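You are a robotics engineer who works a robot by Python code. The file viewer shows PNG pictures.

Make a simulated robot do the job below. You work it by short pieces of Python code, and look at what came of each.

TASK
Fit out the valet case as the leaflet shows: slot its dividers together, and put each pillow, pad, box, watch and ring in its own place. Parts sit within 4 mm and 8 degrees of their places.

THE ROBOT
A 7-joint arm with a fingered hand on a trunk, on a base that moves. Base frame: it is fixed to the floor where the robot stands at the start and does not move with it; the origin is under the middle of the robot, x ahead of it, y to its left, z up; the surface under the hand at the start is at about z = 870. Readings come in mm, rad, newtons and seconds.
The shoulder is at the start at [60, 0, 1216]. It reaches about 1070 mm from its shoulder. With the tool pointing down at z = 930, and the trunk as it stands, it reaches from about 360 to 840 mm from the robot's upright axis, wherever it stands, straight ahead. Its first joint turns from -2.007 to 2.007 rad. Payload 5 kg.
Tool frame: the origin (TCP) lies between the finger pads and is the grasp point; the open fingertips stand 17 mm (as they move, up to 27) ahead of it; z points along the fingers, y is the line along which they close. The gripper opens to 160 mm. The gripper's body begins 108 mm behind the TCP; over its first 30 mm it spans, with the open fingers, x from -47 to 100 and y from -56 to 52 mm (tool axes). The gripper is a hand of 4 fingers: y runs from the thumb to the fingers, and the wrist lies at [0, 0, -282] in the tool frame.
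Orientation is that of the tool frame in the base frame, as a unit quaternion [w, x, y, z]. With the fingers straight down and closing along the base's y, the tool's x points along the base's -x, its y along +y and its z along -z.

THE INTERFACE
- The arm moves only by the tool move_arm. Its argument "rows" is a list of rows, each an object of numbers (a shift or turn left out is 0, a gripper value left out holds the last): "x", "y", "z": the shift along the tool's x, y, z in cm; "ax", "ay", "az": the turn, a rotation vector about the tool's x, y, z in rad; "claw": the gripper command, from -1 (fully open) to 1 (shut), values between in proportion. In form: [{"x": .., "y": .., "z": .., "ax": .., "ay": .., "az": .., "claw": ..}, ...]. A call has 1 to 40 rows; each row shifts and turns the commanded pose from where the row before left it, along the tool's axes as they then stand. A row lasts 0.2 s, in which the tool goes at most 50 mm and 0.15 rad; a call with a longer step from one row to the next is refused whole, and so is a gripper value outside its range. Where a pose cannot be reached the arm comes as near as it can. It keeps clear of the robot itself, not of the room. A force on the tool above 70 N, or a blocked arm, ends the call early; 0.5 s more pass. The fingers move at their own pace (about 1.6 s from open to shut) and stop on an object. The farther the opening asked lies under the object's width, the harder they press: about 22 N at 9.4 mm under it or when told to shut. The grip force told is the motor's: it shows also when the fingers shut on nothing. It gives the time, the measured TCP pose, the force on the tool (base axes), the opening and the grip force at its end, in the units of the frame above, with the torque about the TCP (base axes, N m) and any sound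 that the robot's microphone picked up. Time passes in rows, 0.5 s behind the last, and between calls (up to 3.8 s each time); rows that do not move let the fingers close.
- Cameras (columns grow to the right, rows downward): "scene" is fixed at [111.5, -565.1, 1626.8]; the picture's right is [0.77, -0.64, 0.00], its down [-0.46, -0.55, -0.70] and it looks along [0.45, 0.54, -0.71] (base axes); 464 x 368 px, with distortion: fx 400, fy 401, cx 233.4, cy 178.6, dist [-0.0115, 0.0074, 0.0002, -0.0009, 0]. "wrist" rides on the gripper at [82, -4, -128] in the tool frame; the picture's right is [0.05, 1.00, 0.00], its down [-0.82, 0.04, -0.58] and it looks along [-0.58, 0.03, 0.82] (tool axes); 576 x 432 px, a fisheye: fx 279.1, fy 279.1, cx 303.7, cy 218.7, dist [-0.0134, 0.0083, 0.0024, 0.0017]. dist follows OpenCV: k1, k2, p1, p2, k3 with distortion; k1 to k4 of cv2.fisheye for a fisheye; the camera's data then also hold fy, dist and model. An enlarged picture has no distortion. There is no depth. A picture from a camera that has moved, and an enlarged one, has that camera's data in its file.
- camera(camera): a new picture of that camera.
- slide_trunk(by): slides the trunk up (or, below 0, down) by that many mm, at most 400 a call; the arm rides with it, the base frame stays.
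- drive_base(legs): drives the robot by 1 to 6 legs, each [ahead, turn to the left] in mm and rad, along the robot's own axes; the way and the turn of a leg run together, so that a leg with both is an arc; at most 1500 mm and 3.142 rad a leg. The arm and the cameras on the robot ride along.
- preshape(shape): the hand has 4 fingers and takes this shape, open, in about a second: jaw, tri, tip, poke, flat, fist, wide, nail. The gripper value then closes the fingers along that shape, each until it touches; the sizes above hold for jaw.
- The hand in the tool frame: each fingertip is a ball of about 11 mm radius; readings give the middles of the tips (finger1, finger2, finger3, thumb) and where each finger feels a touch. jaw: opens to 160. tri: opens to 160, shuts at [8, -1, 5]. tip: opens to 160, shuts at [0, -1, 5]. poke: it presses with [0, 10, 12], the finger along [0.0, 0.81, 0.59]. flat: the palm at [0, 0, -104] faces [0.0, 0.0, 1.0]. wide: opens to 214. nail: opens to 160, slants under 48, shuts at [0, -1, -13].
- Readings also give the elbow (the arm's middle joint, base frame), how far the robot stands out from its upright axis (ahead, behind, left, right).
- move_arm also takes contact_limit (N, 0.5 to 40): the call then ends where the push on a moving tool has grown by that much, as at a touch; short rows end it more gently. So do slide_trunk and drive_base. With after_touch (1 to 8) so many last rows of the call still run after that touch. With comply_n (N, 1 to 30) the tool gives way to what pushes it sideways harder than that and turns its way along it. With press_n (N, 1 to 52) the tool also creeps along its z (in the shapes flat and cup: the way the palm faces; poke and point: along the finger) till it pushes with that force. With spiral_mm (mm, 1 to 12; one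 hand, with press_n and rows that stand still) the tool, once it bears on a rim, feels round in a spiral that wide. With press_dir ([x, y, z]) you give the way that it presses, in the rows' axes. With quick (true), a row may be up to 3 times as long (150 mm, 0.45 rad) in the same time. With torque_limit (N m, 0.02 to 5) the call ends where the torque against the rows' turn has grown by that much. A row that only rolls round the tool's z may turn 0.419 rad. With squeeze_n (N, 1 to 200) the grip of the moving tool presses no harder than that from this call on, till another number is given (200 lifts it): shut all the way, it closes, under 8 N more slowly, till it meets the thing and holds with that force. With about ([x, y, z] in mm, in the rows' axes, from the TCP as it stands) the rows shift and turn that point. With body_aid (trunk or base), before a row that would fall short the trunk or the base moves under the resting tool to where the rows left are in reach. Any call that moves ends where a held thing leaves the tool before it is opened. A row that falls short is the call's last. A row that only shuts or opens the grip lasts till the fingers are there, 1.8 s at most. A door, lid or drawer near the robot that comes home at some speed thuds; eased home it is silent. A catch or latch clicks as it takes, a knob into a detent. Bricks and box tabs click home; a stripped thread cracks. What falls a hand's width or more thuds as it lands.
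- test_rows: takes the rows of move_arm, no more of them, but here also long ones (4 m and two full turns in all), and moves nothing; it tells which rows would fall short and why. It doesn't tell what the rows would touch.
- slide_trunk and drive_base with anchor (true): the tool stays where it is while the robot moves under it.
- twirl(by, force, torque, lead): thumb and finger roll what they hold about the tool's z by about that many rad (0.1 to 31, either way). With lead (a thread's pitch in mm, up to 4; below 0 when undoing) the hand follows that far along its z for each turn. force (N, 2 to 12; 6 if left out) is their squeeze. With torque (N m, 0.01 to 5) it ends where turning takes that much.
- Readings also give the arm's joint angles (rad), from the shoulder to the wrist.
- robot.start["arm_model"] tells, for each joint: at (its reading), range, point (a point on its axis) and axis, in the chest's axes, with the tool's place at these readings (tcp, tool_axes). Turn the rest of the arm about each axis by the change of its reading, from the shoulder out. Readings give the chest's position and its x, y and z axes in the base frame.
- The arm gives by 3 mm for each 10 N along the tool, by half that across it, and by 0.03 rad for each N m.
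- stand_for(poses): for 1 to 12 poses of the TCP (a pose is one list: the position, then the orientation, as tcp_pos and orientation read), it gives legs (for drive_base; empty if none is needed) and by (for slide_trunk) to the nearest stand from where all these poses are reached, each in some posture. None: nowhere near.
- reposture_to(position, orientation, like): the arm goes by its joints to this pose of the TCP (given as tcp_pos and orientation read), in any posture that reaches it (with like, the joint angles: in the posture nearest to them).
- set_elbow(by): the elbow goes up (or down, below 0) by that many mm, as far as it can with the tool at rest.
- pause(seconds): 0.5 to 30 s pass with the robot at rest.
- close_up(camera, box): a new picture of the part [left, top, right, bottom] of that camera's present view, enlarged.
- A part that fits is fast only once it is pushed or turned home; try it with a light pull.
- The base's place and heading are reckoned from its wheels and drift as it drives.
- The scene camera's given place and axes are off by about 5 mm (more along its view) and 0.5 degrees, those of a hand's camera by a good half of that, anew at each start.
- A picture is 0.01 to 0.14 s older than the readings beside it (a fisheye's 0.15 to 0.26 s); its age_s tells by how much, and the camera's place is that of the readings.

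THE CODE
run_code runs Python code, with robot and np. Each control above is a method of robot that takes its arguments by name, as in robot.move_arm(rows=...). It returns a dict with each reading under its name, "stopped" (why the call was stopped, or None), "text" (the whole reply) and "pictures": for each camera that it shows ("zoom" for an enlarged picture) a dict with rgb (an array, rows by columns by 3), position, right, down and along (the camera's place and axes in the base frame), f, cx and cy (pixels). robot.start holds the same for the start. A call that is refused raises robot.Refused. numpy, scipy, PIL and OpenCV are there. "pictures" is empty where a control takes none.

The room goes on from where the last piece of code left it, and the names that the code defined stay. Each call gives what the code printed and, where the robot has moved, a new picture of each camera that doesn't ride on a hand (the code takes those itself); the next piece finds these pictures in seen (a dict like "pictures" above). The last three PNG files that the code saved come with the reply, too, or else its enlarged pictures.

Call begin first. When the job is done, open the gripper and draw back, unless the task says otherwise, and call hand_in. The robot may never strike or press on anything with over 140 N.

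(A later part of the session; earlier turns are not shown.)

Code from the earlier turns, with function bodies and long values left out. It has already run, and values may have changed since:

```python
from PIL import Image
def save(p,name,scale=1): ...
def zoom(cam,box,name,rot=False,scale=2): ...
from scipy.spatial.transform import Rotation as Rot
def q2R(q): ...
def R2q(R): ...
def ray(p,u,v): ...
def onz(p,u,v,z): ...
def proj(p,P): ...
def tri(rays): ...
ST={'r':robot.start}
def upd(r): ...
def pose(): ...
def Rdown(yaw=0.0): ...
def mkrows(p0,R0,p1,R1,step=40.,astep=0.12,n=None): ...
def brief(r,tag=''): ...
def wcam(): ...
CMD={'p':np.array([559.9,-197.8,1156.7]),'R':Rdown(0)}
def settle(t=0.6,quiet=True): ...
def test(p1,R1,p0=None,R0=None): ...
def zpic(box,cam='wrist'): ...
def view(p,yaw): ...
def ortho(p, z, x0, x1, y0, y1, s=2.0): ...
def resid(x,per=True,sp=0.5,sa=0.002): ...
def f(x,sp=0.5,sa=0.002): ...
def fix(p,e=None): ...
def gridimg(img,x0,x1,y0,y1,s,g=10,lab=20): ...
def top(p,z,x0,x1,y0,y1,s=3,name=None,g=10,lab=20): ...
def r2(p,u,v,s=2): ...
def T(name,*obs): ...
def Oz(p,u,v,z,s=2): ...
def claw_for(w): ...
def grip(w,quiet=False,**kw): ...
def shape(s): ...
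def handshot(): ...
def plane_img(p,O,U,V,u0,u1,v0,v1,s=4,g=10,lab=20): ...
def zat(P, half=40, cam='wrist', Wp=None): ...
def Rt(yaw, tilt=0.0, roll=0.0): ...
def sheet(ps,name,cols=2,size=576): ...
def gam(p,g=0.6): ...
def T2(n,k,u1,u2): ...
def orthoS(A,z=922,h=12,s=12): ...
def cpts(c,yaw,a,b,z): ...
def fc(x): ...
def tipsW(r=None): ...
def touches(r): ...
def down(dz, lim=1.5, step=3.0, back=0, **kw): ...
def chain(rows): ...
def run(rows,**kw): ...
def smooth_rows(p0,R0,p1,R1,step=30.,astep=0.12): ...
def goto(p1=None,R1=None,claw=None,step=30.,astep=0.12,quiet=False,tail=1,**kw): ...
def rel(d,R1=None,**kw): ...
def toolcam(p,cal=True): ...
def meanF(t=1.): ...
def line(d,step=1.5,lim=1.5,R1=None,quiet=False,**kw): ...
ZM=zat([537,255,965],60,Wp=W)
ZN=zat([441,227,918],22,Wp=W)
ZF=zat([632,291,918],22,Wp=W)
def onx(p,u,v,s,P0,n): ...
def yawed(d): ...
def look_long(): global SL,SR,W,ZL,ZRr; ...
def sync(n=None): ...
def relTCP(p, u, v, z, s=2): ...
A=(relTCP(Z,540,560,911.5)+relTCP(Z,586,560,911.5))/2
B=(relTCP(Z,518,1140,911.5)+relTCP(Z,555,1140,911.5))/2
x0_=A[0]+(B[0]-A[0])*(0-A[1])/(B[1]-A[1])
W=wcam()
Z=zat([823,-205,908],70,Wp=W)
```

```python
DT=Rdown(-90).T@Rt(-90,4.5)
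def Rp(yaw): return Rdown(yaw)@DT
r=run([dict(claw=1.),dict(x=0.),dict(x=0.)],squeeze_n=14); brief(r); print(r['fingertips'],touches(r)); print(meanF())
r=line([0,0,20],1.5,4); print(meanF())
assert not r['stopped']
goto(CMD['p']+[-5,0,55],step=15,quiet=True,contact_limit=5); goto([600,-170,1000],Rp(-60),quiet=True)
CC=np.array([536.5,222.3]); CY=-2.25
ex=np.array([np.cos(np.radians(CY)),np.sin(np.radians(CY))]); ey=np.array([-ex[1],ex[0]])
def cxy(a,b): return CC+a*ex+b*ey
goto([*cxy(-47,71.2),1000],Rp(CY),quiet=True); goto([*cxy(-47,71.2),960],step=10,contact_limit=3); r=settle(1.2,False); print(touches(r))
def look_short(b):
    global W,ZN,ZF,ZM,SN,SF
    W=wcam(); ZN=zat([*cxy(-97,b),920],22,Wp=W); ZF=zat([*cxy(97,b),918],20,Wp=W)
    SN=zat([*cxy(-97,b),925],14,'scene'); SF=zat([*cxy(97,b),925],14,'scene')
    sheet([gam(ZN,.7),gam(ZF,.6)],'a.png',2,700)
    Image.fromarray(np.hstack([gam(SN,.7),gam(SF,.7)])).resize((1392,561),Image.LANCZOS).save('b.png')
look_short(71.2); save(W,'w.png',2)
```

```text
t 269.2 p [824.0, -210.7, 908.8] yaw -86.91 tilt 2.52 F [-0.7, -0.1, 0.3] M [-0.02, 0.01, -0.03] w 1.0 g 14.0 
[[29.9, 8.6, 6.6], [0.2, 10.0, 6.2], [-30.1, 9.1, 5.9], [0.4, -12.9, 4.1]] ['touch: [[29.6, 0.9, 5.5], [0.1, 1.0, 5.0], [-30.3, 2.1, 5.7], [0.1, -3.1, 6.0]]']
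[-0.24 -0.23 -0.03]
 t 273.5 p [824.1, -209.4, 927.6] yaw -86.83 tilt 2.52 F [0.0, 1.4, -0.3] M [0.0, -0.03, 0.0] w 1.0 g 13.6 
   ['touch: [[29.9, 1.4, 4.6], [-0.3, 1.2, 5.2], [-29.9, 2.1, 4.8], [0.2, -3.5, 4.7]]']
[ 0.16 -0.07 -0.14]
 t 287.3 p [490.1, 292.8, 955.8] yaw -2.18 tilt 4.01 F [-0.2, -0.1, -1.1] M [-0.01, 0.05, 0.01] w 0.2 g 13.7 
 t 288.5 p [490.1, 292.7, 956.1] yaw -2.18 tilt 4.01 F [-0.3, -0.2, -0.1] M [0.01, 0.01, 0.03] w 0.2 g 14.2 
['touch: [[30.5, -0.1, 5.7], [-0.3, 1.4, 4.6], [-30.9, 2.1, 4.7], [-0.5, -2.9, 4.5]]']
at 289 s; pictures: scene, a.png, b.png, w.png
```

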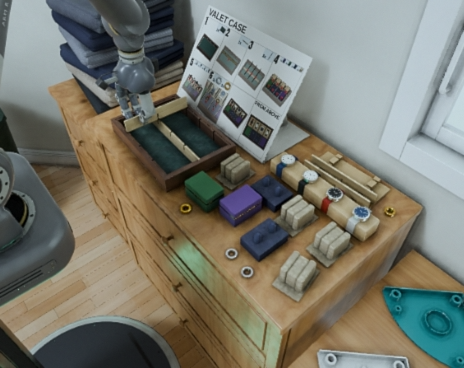

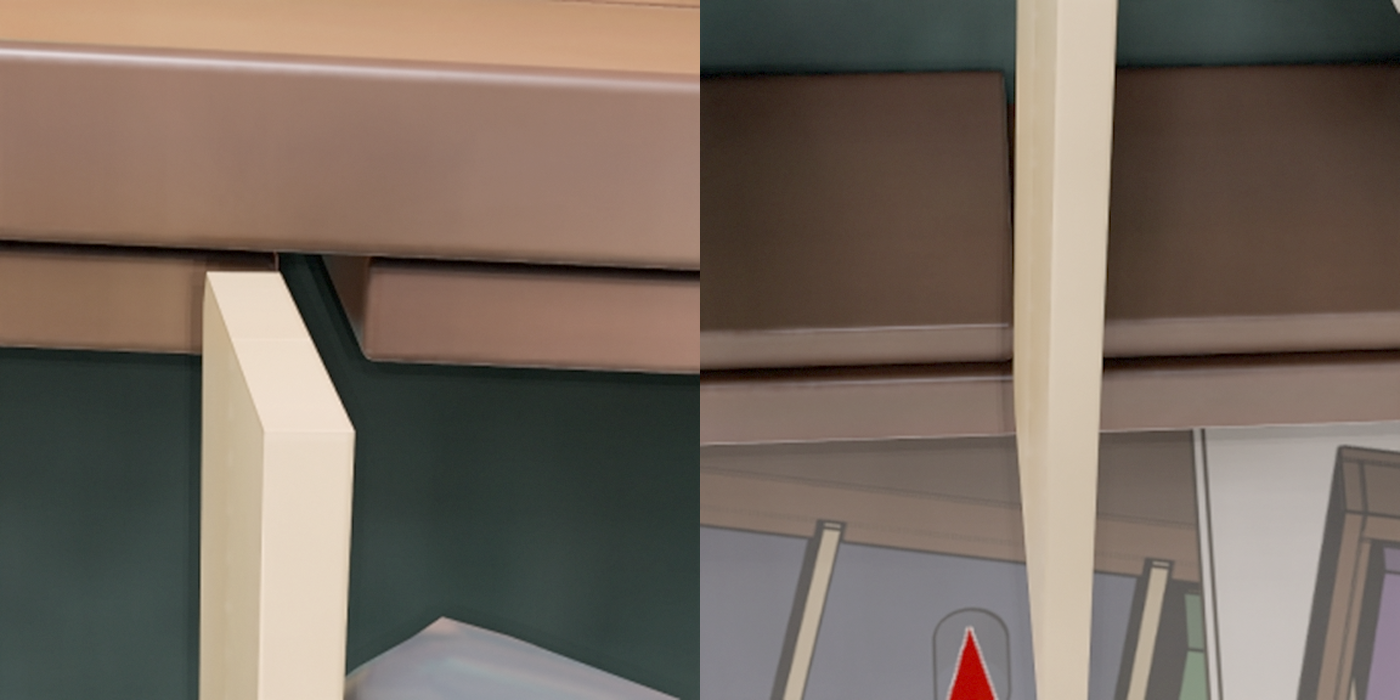

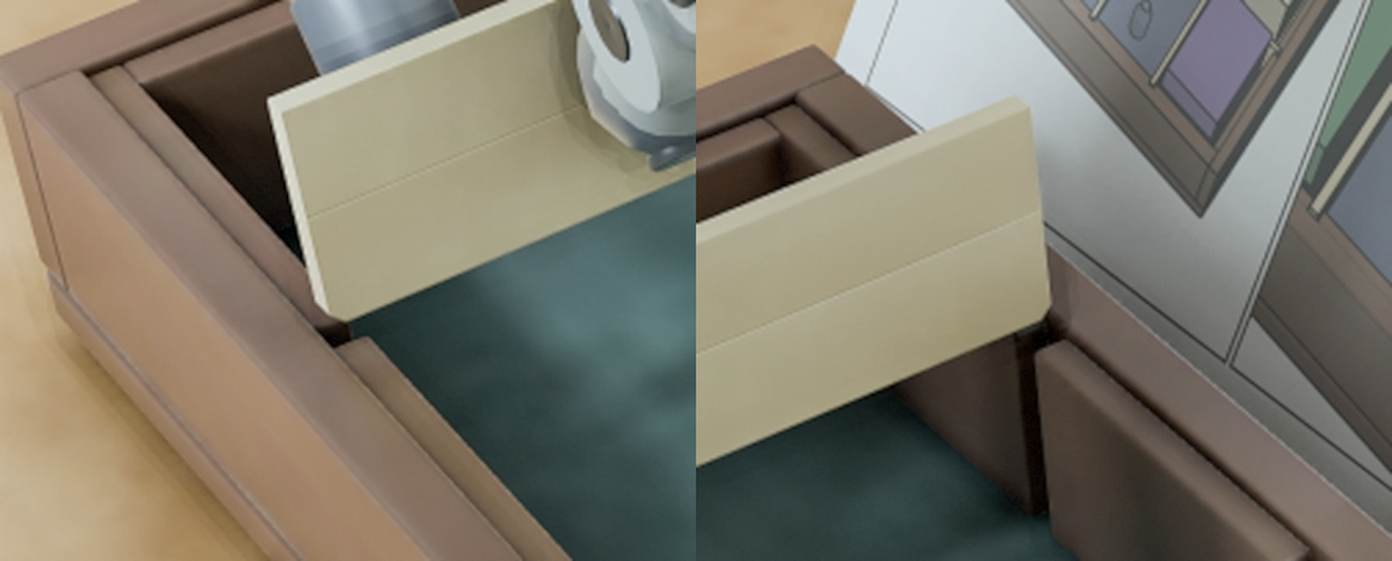

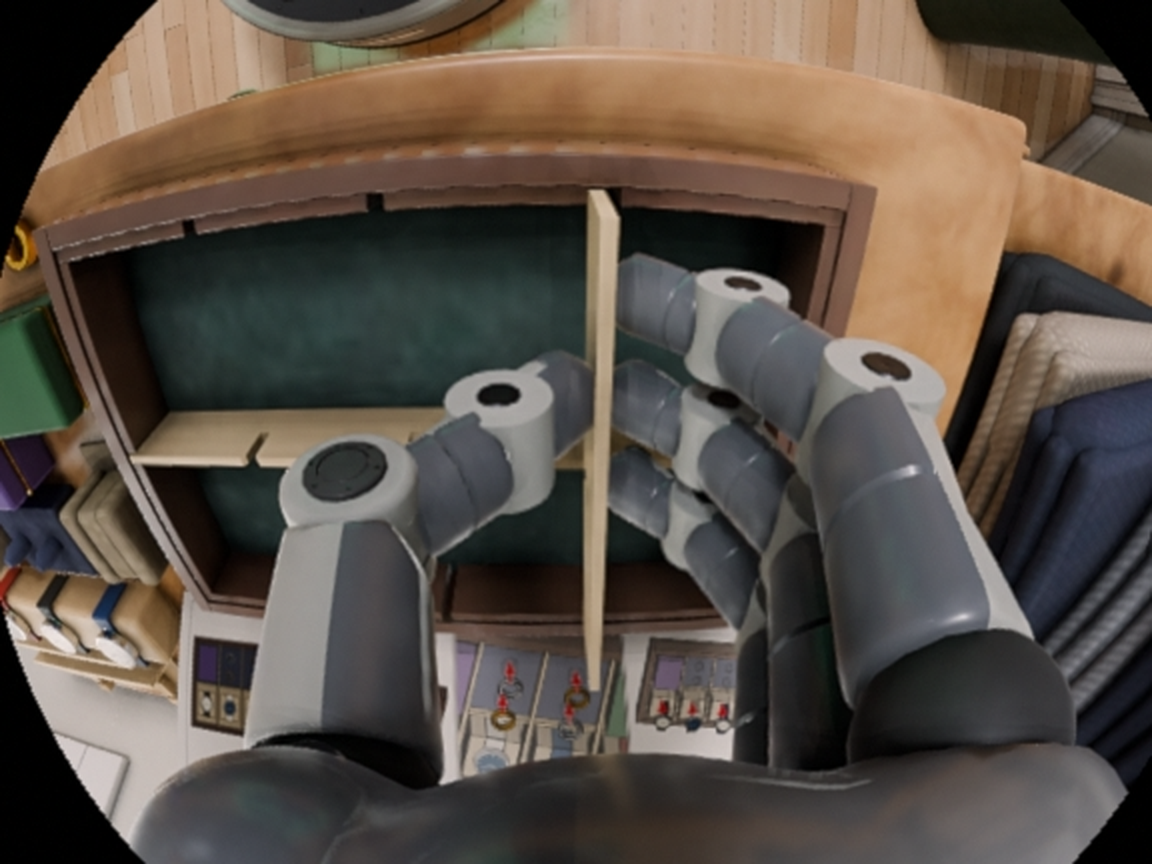

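```python
def cab(P): 
    d=np.array(P)[:2]-CC; return np.array([d@ex,d@ey,P[2]])
def M(n,p,u,v,z,s=700/576): 
    P=cab(Oz(p,u,v,z,s)); print(n,P); return P
zt=ST['r']['tcp_pos'][2]+2.7
M('N top L',ZN,264,431,zt);M('N top R',ZN,355,432,zt);M('N bot L',ZN,207,271,zt-33.3);M('N bot R',ZN,280,271,zt-33.3)
M('N groove L',ZN,276,257,918.3);M('N groove R',ZN,371,260,918.3);M('N groove R in',ZN,368,358,918.3);M('rim',ZN,300,250,920.5)
M('F bot L',ZF,315,400,zt-36);M('F groove L',ZF,310,335,918.3);M('F groove L floor',ZF,303,73,885);M('F top L',ZF,347,450,zt);M('F top R',ZF,400,450,zt)
M('F lining in',ZF,290,326,918.3);M('F lining out',ZF,290,361,918.3)
```

```text
N top L [-100.05   64.85  958.8 ]
N top R [-100.15   68.95  958.8 ]
N bot L [-100.61   63.82  925.5 ]
N bot R [-100.77   67.84  925.5 ]
N groove L [-100.22   68.13  918.3 ]
N groove R [-100.29   73.62  918.3 ]
N groove R in [-95.02  73.81 918.3 ]
rim [-101.02   69.31  920.5 ]
F bot L [100.74  68.37 922.8 ]
F groove L [ 96.35  67.91 918.3 ]
F groove L floor [ 95.14  68.35 885.  ]
F top L [ 55.58  68.22 958.8 ]
F top R [ 55.82  72.46 958.8 ]
F lining in [ 94.8   65.86 918.3 ]
F lining out [100.52  65.99 918.3 ]
at 289 s; pictures: none, as the robot has not moved
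```

```python
def adj(da=0,db=0,dz=0,dyaw=0,roll=0,pitch=0,**kw):
    # shift in the case's axes; roll about the case's a axis, pitch about its b axis (deg), all about the TCP
    e3=np.array([*ex,0]); f3=np.array([*ey,0])
    R=Rot.from_euler('z',dyaw,degrees=True).as_matrix()@Rot.from_rotvec(e3*np.radians(roll)+f3*np.radians(pitch)).as_matrix()@CMD['R']
    kw.setdefault('step',3); kw.setdefault('contact_limit',2)
    return rel(da*e3+db*f3+[0,0,dz],R,**kw)
adj(0.3,2.95,0,-1.34,1.5); settle(1,False); look_short(71.2)
```

```text
t 289.6 p [490.8, 297.3, 956.6] yaw -3.10 tilt 5.85 F [-0.3, 0.1, -0.4] M [0.02, -0.04, 0.01] w 0.2 g 14.2 
 t 290.6 p [490.9, 297.3, 956.6] yaw -3.10 tilt 5.85 F [-0.4, 0.0, -0.8] M [0.02, 0.0, -0.01] w 0.2 g 13.7
at 291 s; pictures: scene, a.png, b.png
```

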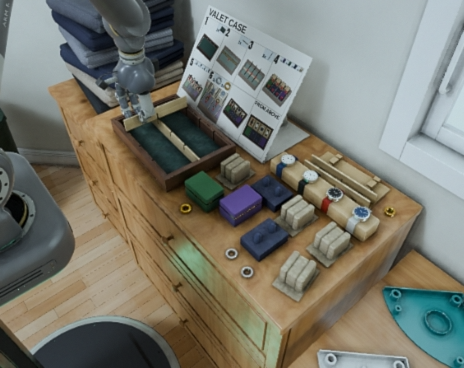

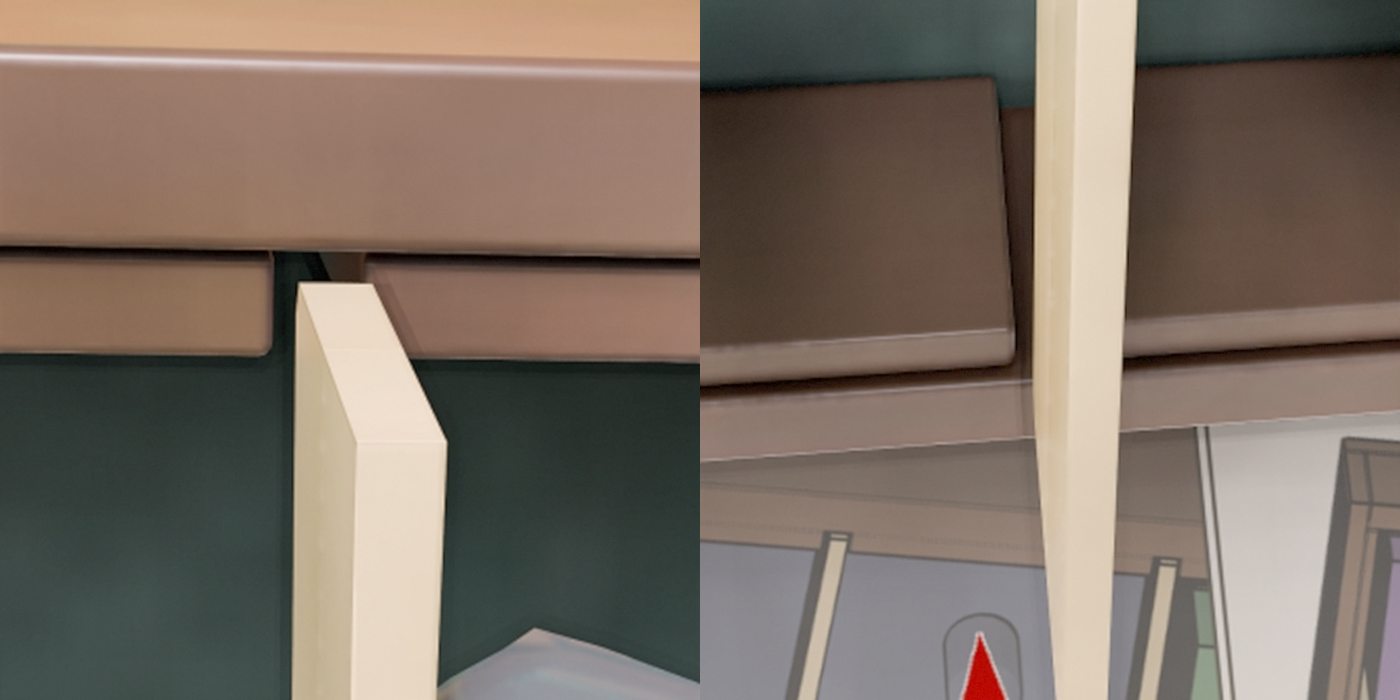

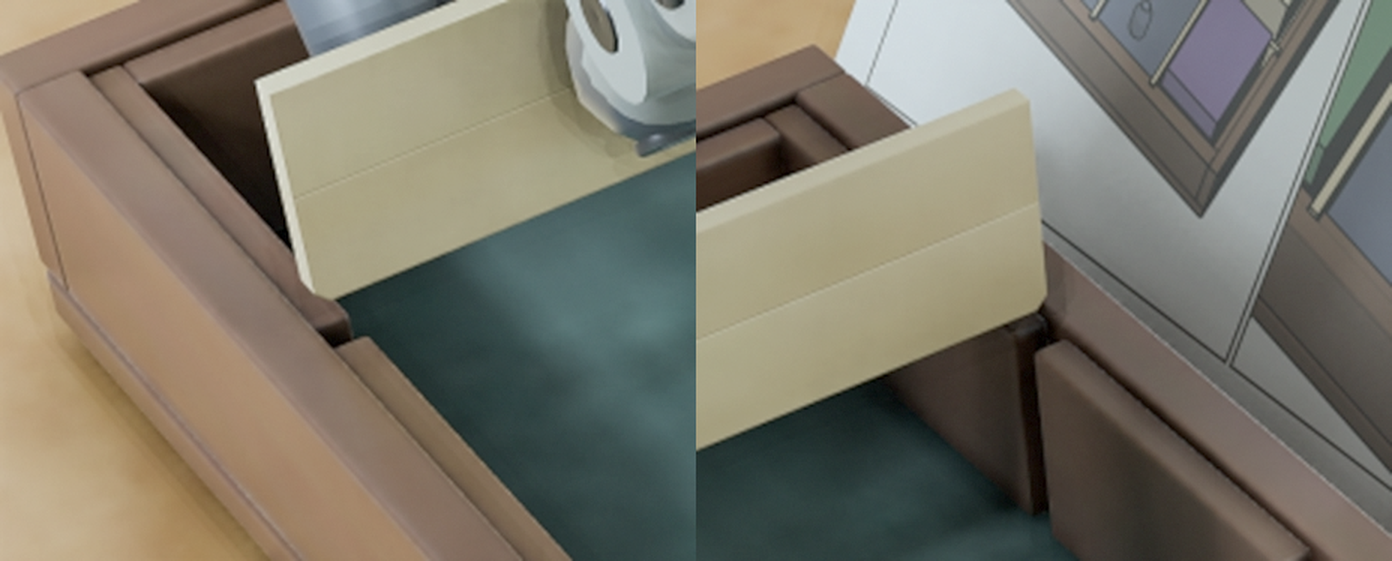

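```python
zt=ST['r']['tcp_pos'][2]+2.7
M('N top L',ZN,357,441,zt);M('N bot L',ZN,299,283,zt-33.3);M('N groove L',ZN,274,257,918.3);M('F bot L',ZF,334,395,zt-36);M('F groove L',ZF,314,335,918.3)
adj(0,-0.7,-2); settle(1,False); look_short(71.2)
```

```text
N top L [-99.91  69.17 959.3 ]
N bot L [-100.26   69.15  926.  ]
N groove L [-100.2    68.32  918.3 ]
F bot L [ 99.06  70.18 923.3 ]
F groove L [ 96.01  68.48 918.3 ]
 t 291.4 p [491.1, 296.8, 954.8] yaw -3.10 tilt 5.85 F [0.3, -0.2, -0.2] M [0.03, 0.0, 0.0] w 0.2 g 13.8 
 t 292.4 p [491.0, 296.8, 955.0] yaw -3.10 tilt 5.85 F [-0.7, -0.6, -0.1] M [0.0, 0.01, 0.04] w 0.2 g 14.4
at 292 s; pictures: scene, a.png, b.png
```

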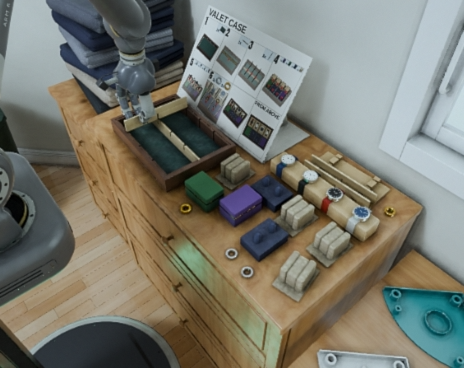

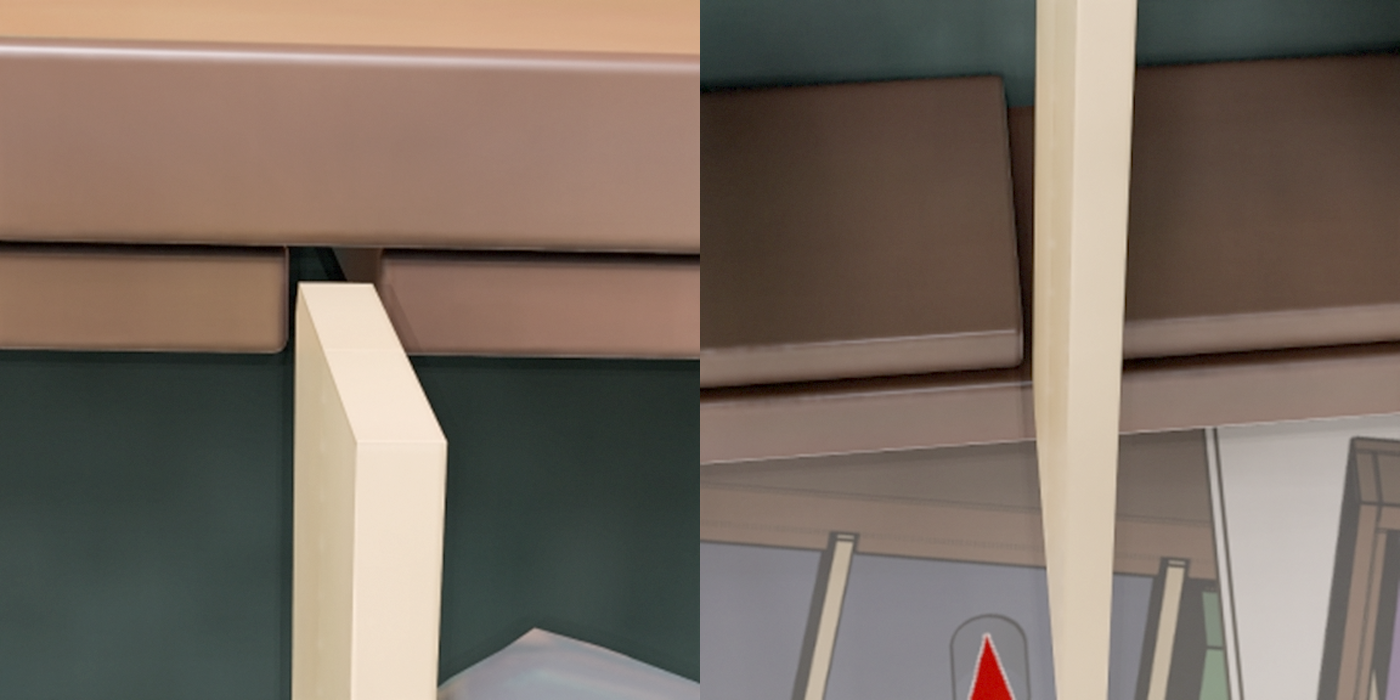

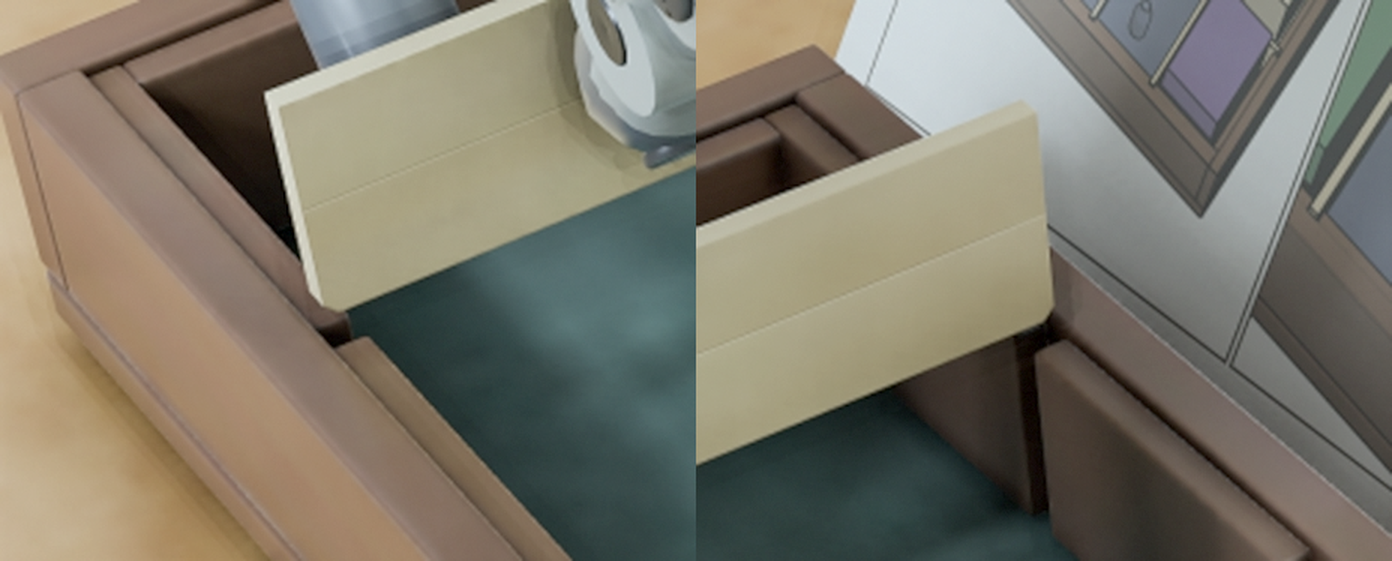

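```python
r=line([0,0,-10],0.8,1.5); print(meanF()); look_short(71.2)
```

```text
t 294.8 p [491.5, 295.7, 949.7] yaw -3.10 tilt 5.85 F [-0.1, 0.0, -0.7] M [0.01, 0.0, 0.02] w 0.2 g 14.2 STOP stopped in row 9: the force on the tool changed by as much as was asked; the commanded pose now lies on the row's line, as far along as the tool got
   ['touch: [[30.0, 0.3, 5.2], [-0.7, 1.1, 4.6], [-31.0, 2.0, 5.0], [-0.1, -3.2, 4.7]]']
[ 0.26  0.35 -0.54]
at 296 s; pictures: scene, a.png, b.png
```

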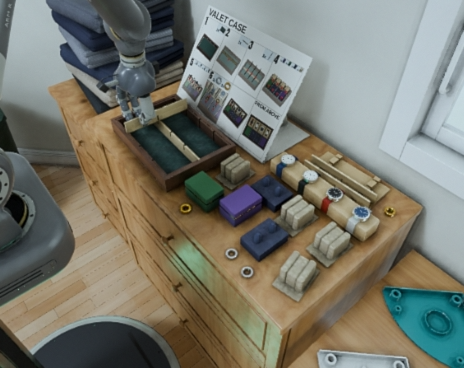

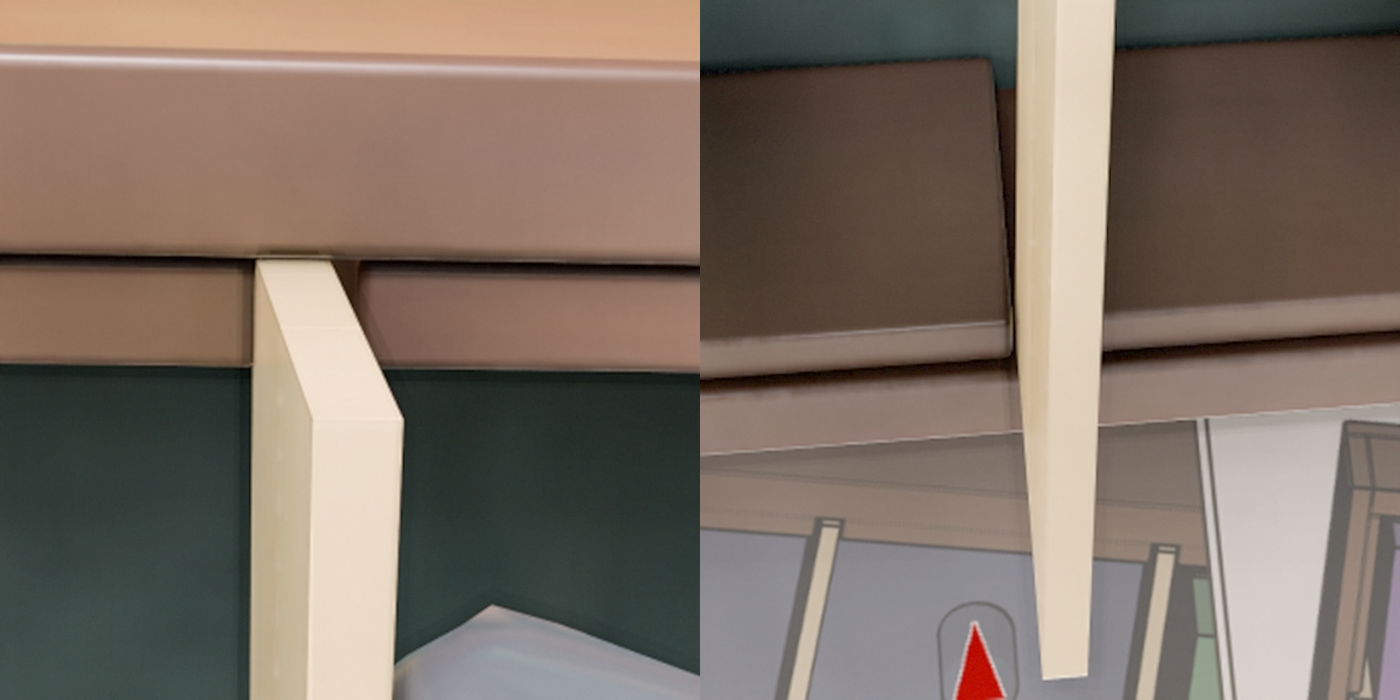

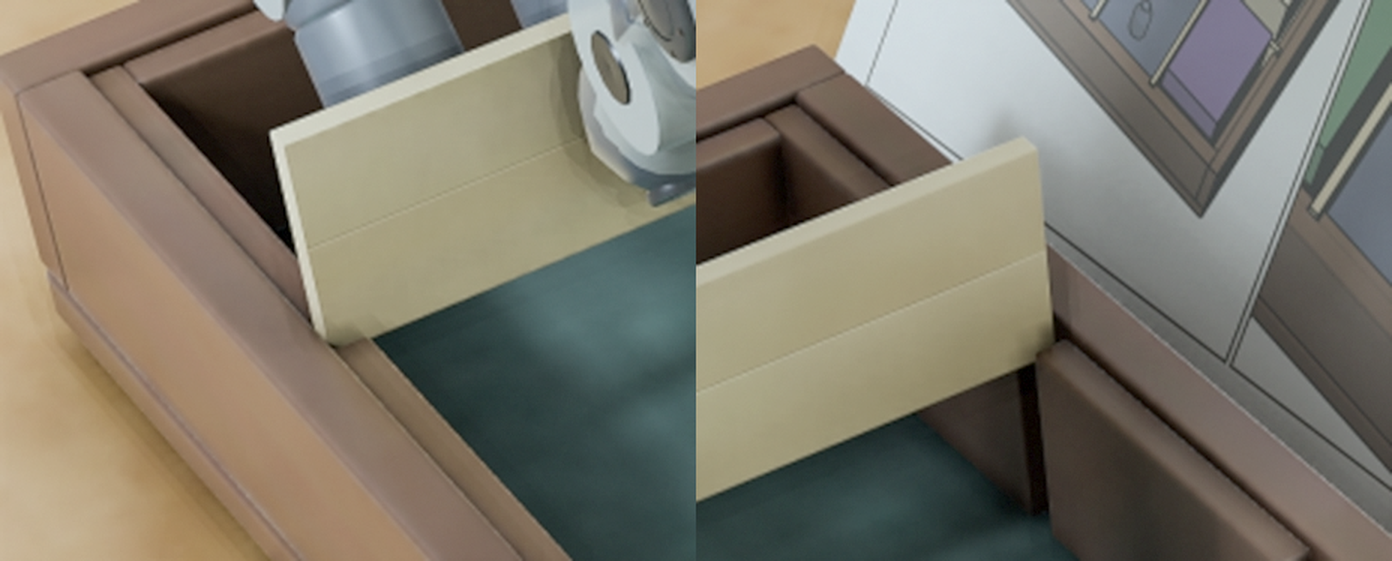

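```python
adj(0.4,0.4,0,quiet=True); r=line([0,0,-10],0.8,2.5); print(meanF())
if not r['stopped']:
    r=line([0,0,-26],1.0,3); print(meanF(),ST['r']['tcp_pos'])
look_short(71.2); save(W,'w.png',2)
```

```text
t 299.2 p [491.3, 295.1, 938.6] yaw -3.10 tilt 5.85 F [0.4, -0.8, 0.0] M [-0.02, 0.01, 0.01] w 0.7 g 14.3 
   ['touch: [[29.8, 0.9, 4.8], [0.0, 1.0, 5.2], [-29.1, 2.5, 4.8], [0.3, -2.6, 5.7]]']
[-0.04  0.05  0.04]
 t 305.8 p [491.9, 295.8, 916.3] yaw -3.10 tilt 5.85 F [0.2, -0.8, 1.5] M [-0.01, 0.0, -0.02] w 0.1 g 14.1 STOP stopped in row 26: the force on the tool changed by as much as was asked; the commanded pose now lies on the row's line, as far along as the tool got
   ['touch: [[30.1, 0.8, 5.2], [0.2, 1.0, 4.9], [-30.1, 1.6, 5.2], [-0.1, -3.2, 4.2]]']
[-0.12 -0.46  1.38] [491.9, 295.8, 916.3]
at 307 s; pictures: scene, a.png, b.png, w.png
```

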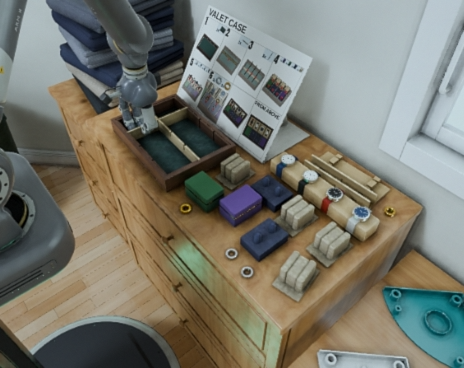

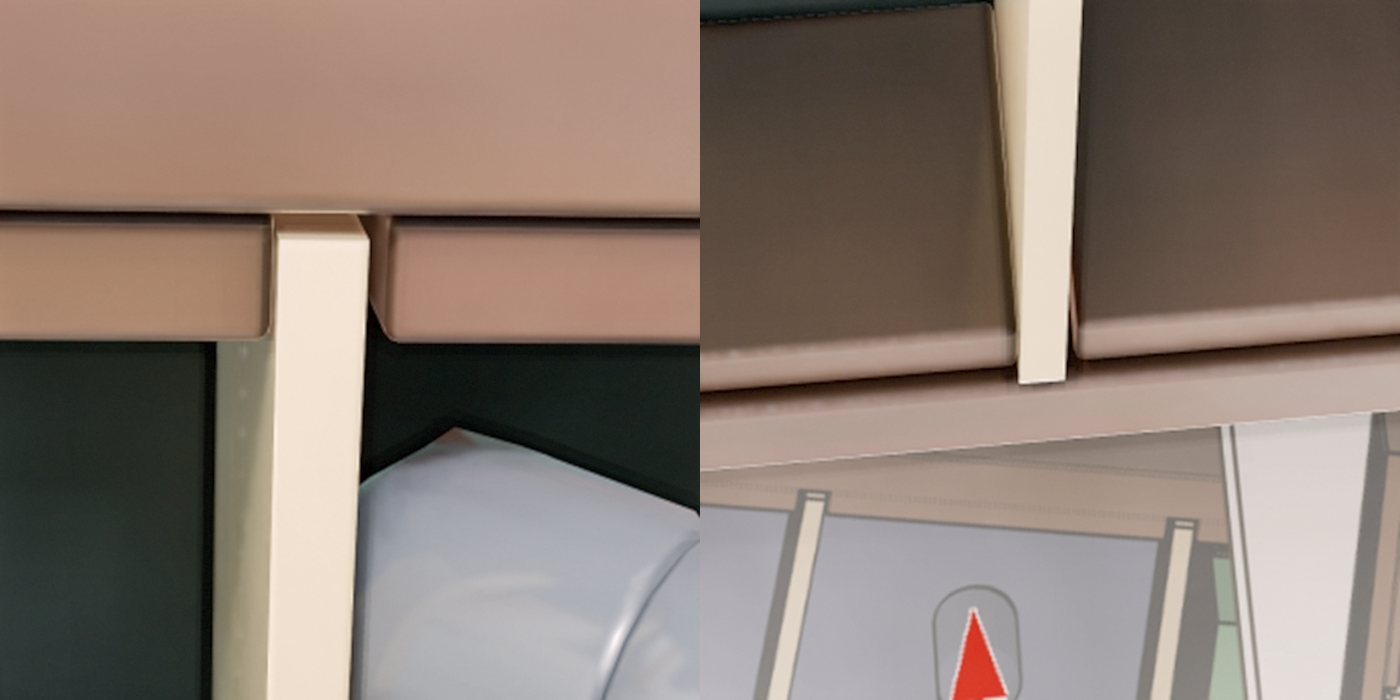

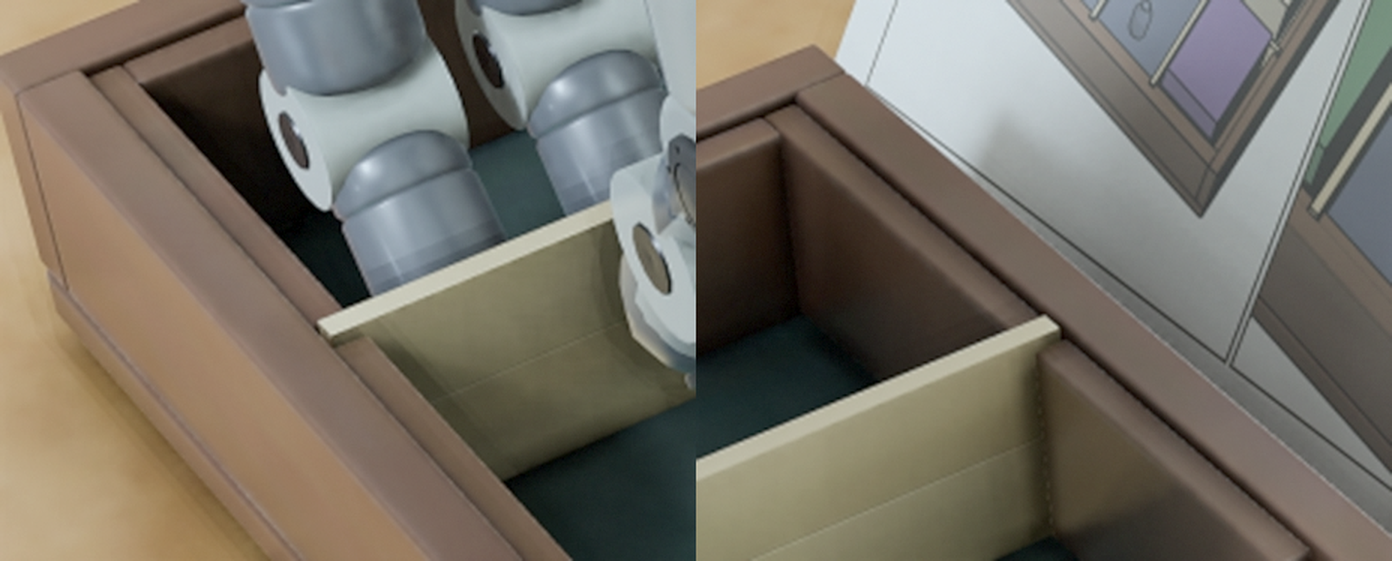

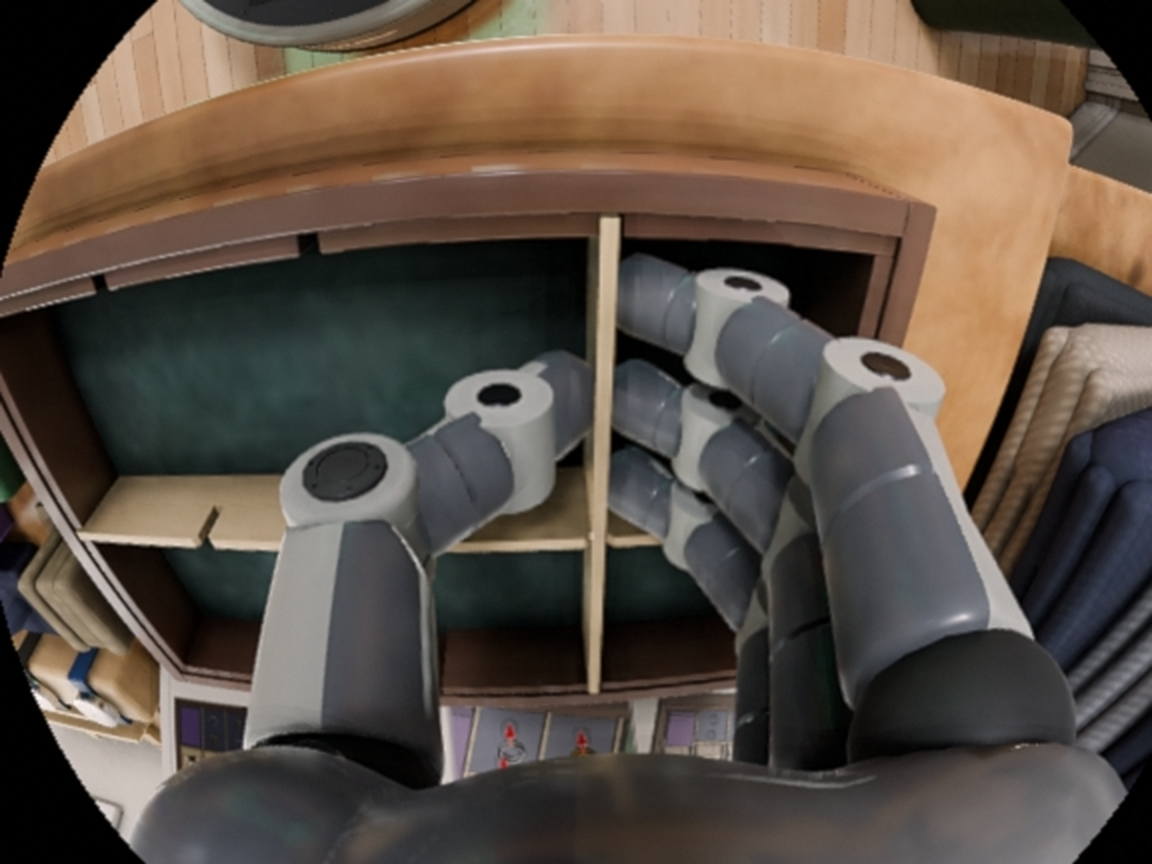

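```python
PL1=(CMD['p'].copy(),CMD['R'].copy())
grip(14,quiet=True); rel([0,0,30],step=10,contact_limit=3); rel([0,0,55],quiet=True)
goto([600,-120,1010],Rt(-60,2.5),quiet=True,claw=claw_for(8)); goto([770,-174,990],Rt(-87,2.5),quiet=True); goto([784,-174,945],step=15,contact_limit=3); r=settle(1,False)
W=wcam(); Z=zat([775,-160,912],110,Wp=W); top(Z,912,720,860,-260,-80,5,'a.png',5,20)
```

```text
t 309.9 p [492.8, 296.1, 947.2] yaw -3.10 tilt 5.85 F [0.6, -0.3, 0.0] M [0.02, -0.03, 0.03] w 12.9 g 0.1 
 t 320.5 p [783.1, -176.1, 946.3] yaw -86.91 tilt 2.48 F [0.3, 0.0, 0.8] M [0.02, -0.04, -0.03] w 7.3 g 0.1 
 t 321.5 p [783.0, -176.1, 946.6] yaw -86.91 tilt 2.48 F [-0.3, 0.2, 0.5] M [0.02, 0.0, -0.01] w 7.3 g 0.1
at 322 s; pictures: scene, a.png
```

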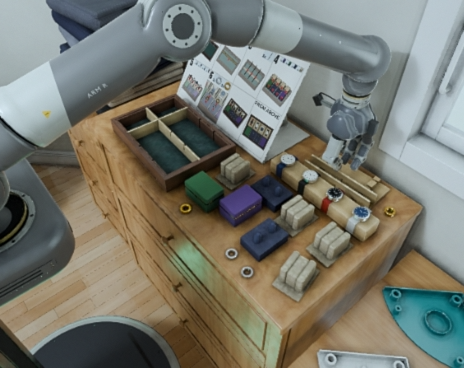

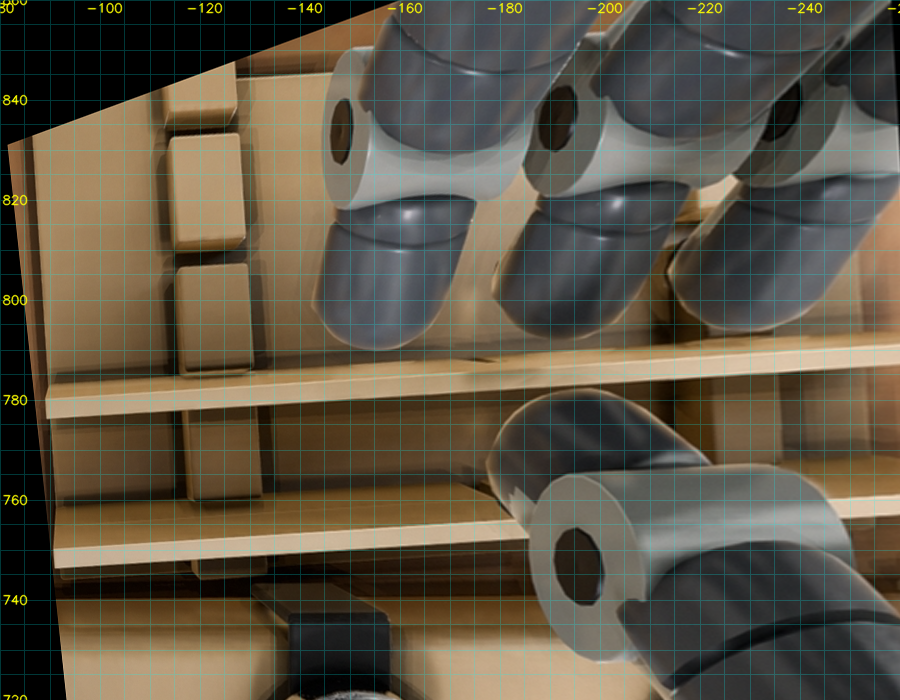

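```python
CMD['p']=CMD['p']+[-1,-1.5,1.3]
goto([785,-178,930],step=8,contact_limit=2,quiet=True)
r=line([0,0,-12],1.0,1.2); print(tipsW())
r=line([5,0,0],1.0,2.5)
r=line([3,0,-5],1.0,2.0); print(tipsW(),meanF())
W=wcam(); Z=zat([785,-160,912],110,Wp=W); top(Z,912,720,860,-260,-80,5,'a.png',5,20)
```

```text
t 325.8 p [786.3, -177.0, 919.2] yaw -86.91 tilt 2.48 F [0.4, -1.3, -0.1] M [0.0, 0.03, 0.01] w 7.3 g 0.1 
   []
[[ 799.59 -145.9   913.73]
 [ 800.93 -176.57  914.02]
 [ 802.66 -206.22  913.41]
 [ 770.92 -177.87  914.15]]
 t 327.0 p [790.1, -176.9, 918.1] yaw -86.91 tilt 2.48 F [-0.7, -0.4, 0.3] M [-0.04, 0.02, 0.03] w 7.3 g 0.1 
   []
 t 328.7 p [795.1, -177.0, 913.4] yaw -86.91 tilt 2.48 F [-0.6, 0.1, 0.5] M [0.04, -0.03, -0.01] w 7.3 g 0.0 
   []
[[ 808.39 -145.9   907.93]
 [ 809.73 -176.57  908.22]
 [ 811.46 -206.22  907.61]
 [ 779.72 -177.87  908.35]] [-0.17 -0.16 -0.15]
at 330 s; pictures: scene, a.png
```

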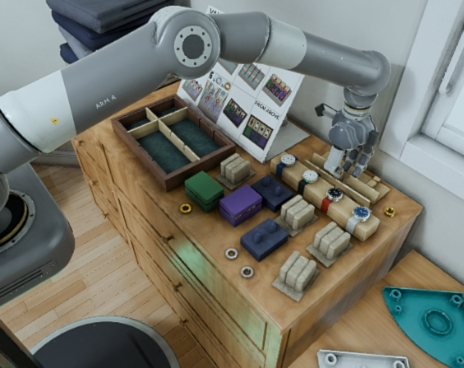

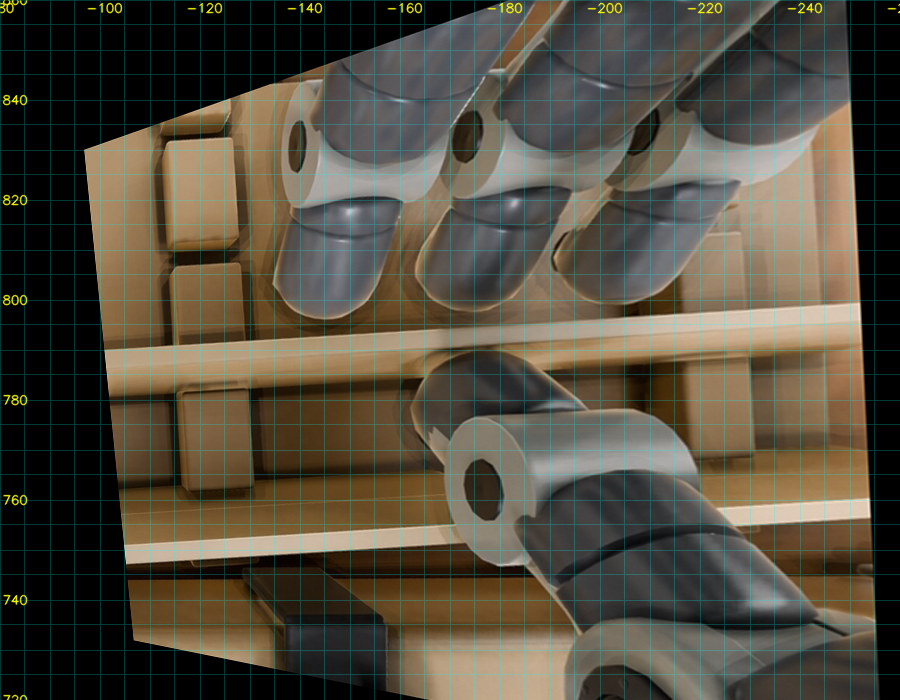

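```python
r=line([1,0,-3],1.0,2.0,quiet=True)
r=line([20,0,0],1.2,4,R1=Rt(-89.5,2.5)); print(tipsW(),meanF())
W=wcam(); Z=zat([800,-160,912],120,Wp=W); top(Z,912,720,880,-260,-70,5,'a.png',5,20); save(W,'w.png',2)
```

```text
t 334.6 p [815.0, -177.7, 907.8] yaw -89.34 tilt 2.45 F [-0.2, -0.5, 0.0] M [0.02, 0.03, 0.05] w 9.4 g 0.0 
   ['touch: [-, -, -, [-0.3, -5.2, 5.5]]']
[[ 829.59 -147.17  902.45]
 [ 829.64 -177.87  902.62]
 [ 830.11 -207.57  901.9 ]
 [ 797.7  -178.02  902.76]] [-0.47 -0.25  0.24]
at 336 s; pictures: scene, a.png, w.png
```

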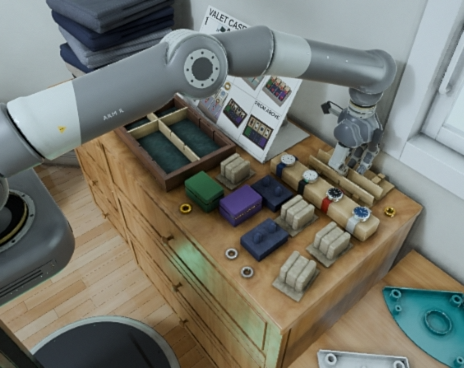

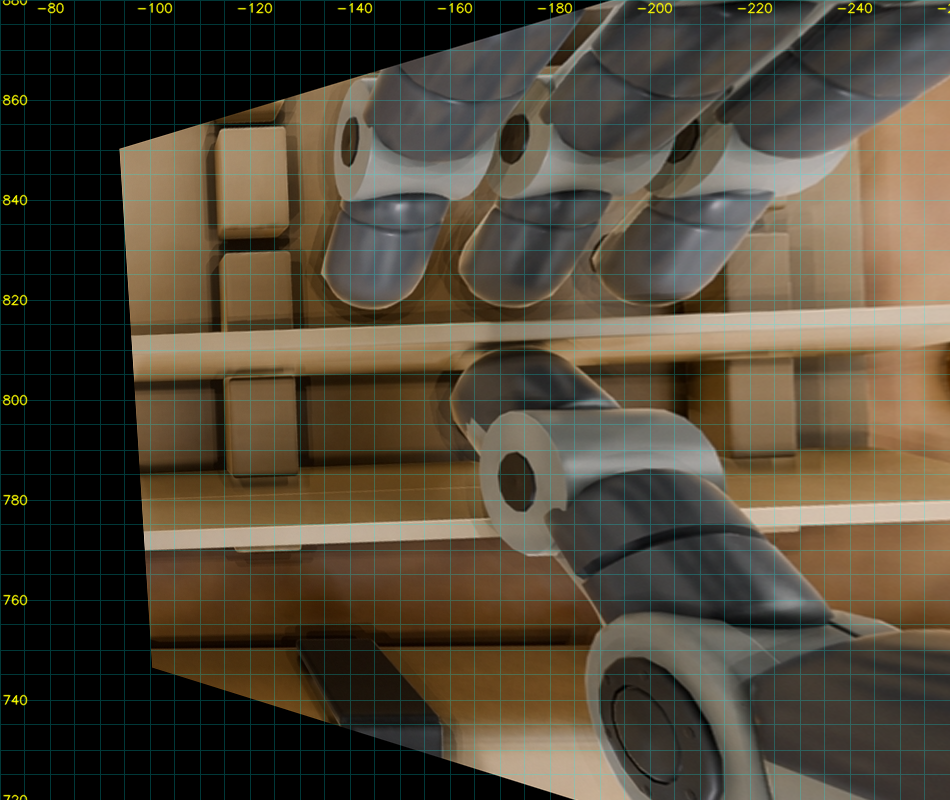

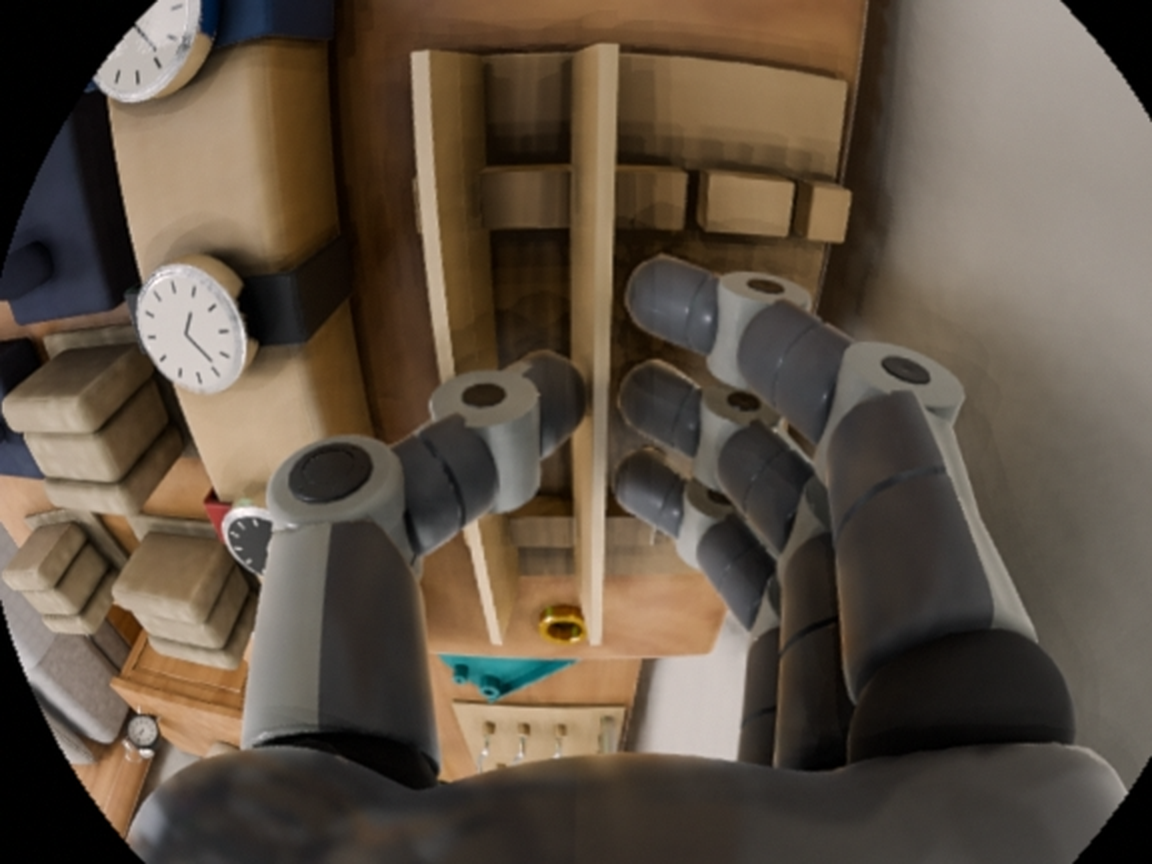

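```python
Z=zat([811,-90,911],25,Wp=W); save(Z,'c.png',1)
r=line([-2,0,1.5],1.0,3,R1=Rt(-87.8,2.5),quiet=True); r=line([-1.2,36,0],2.5,3); print(tipsW())
def grip_lift_carry(b):
    r=run([dict(claw=1.),dict(x=0.),dict(x=0.)],squeeze_n=14); brief(r); print(r['fingertips'],touches(r)); print(meanF()); zg=ST['r']['tcp_pos'][2]
    r=line([0,0,20],1.5,4); print(meanF())
    assert not r['stopped']
    goto(CMD['p']+[-5,0,55],step=15,quiet=True,contact_limit=5); goto([600,-170,1000],Rp(-60),quiet=True)
    goto([*(PL1[0][:2]+(b-71.2)*ey),1000],PL1[1],quiet=True); goto([*(PL1[0][:2]+(b-71.2)*ey),959],step=10,contact_limit=3); r=settle(1.2,False); print(touches(r))
    look_short(b); return zg
zg=grip_lift_carry(0); save(W,'w.png',2)
```

```text
t 340.1 p [812.6, -141.7, 910.8] yaw -87.64 tilt 2.52 F [-0.3, 0.0, 1.1] M [-0.01, 0.02, 0.03] w 8.6 g 0.1 
   []
[[ 826.28 -110.74  905.49]
 [ 827.24 -141.43  905.64]
 [ 828.6  -171.1   904.9 ]
 [ 795.32 -142.53  905.74]]
 t 341.4 p [812.6, -141.6, 910.6] yaw -87.64 tilt 2.52 F [-0.1, 0.6, 0.1] M [-0.02, 0.01, -0.01] w 0.0 g 14.3 
[[29.8, 9.9, 6.5], [-0.1, 9.8, 5.9], [-30.2, 10.1, 6.1], [0.4, -12.3, 4.5]] ['touch: [[31.0, 1.6, 4.7], [0.2, 2.3, 3.5], [-30.4, 1.1, 5.5], [-0.4, -2.7, 6.0]]']
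[-0.67  0.22  0.05]
 t 345.6 p [813.4, -141.6, 930.8] yaw -87.64 tilt 2.52 F [0.0, -0.4, 0.0] M [0.02, 0.03, 0.01] w 0.0 g 14.2 
   ['touch: [[29.6, 0.6, 4.9], [-0.9, 1.8, 4.2], [-30.3, 1.7, 5.1], [0.0, -3.7, 5.3]]']
[-0.12 -0.07 -0.22]
 t 359.2 p [491.5, 227.3, 956.4] yaw -3.79 tilt 5.62 F [-0.6, 0.2, 0.3] M [0.03, 0.02, 0.01] w 0.0 g 14.8 
 t 360.4 p [491.6, 227.3, 956.7] yaw -3.79 tilt 5.74 F [0.1, -0.4, -0.8] M [0.03, 0.02, -0.03] w 0.1 g 14.3 
['touch: [[30.1, 0.9, 4.7], [0.3, 2.1, 4.4], [-30.8, 2.2, 5.4], [0.0, -2.8, 4.8]]']
at 360 s; pictures: scene, a.png, b.png, w.png
```

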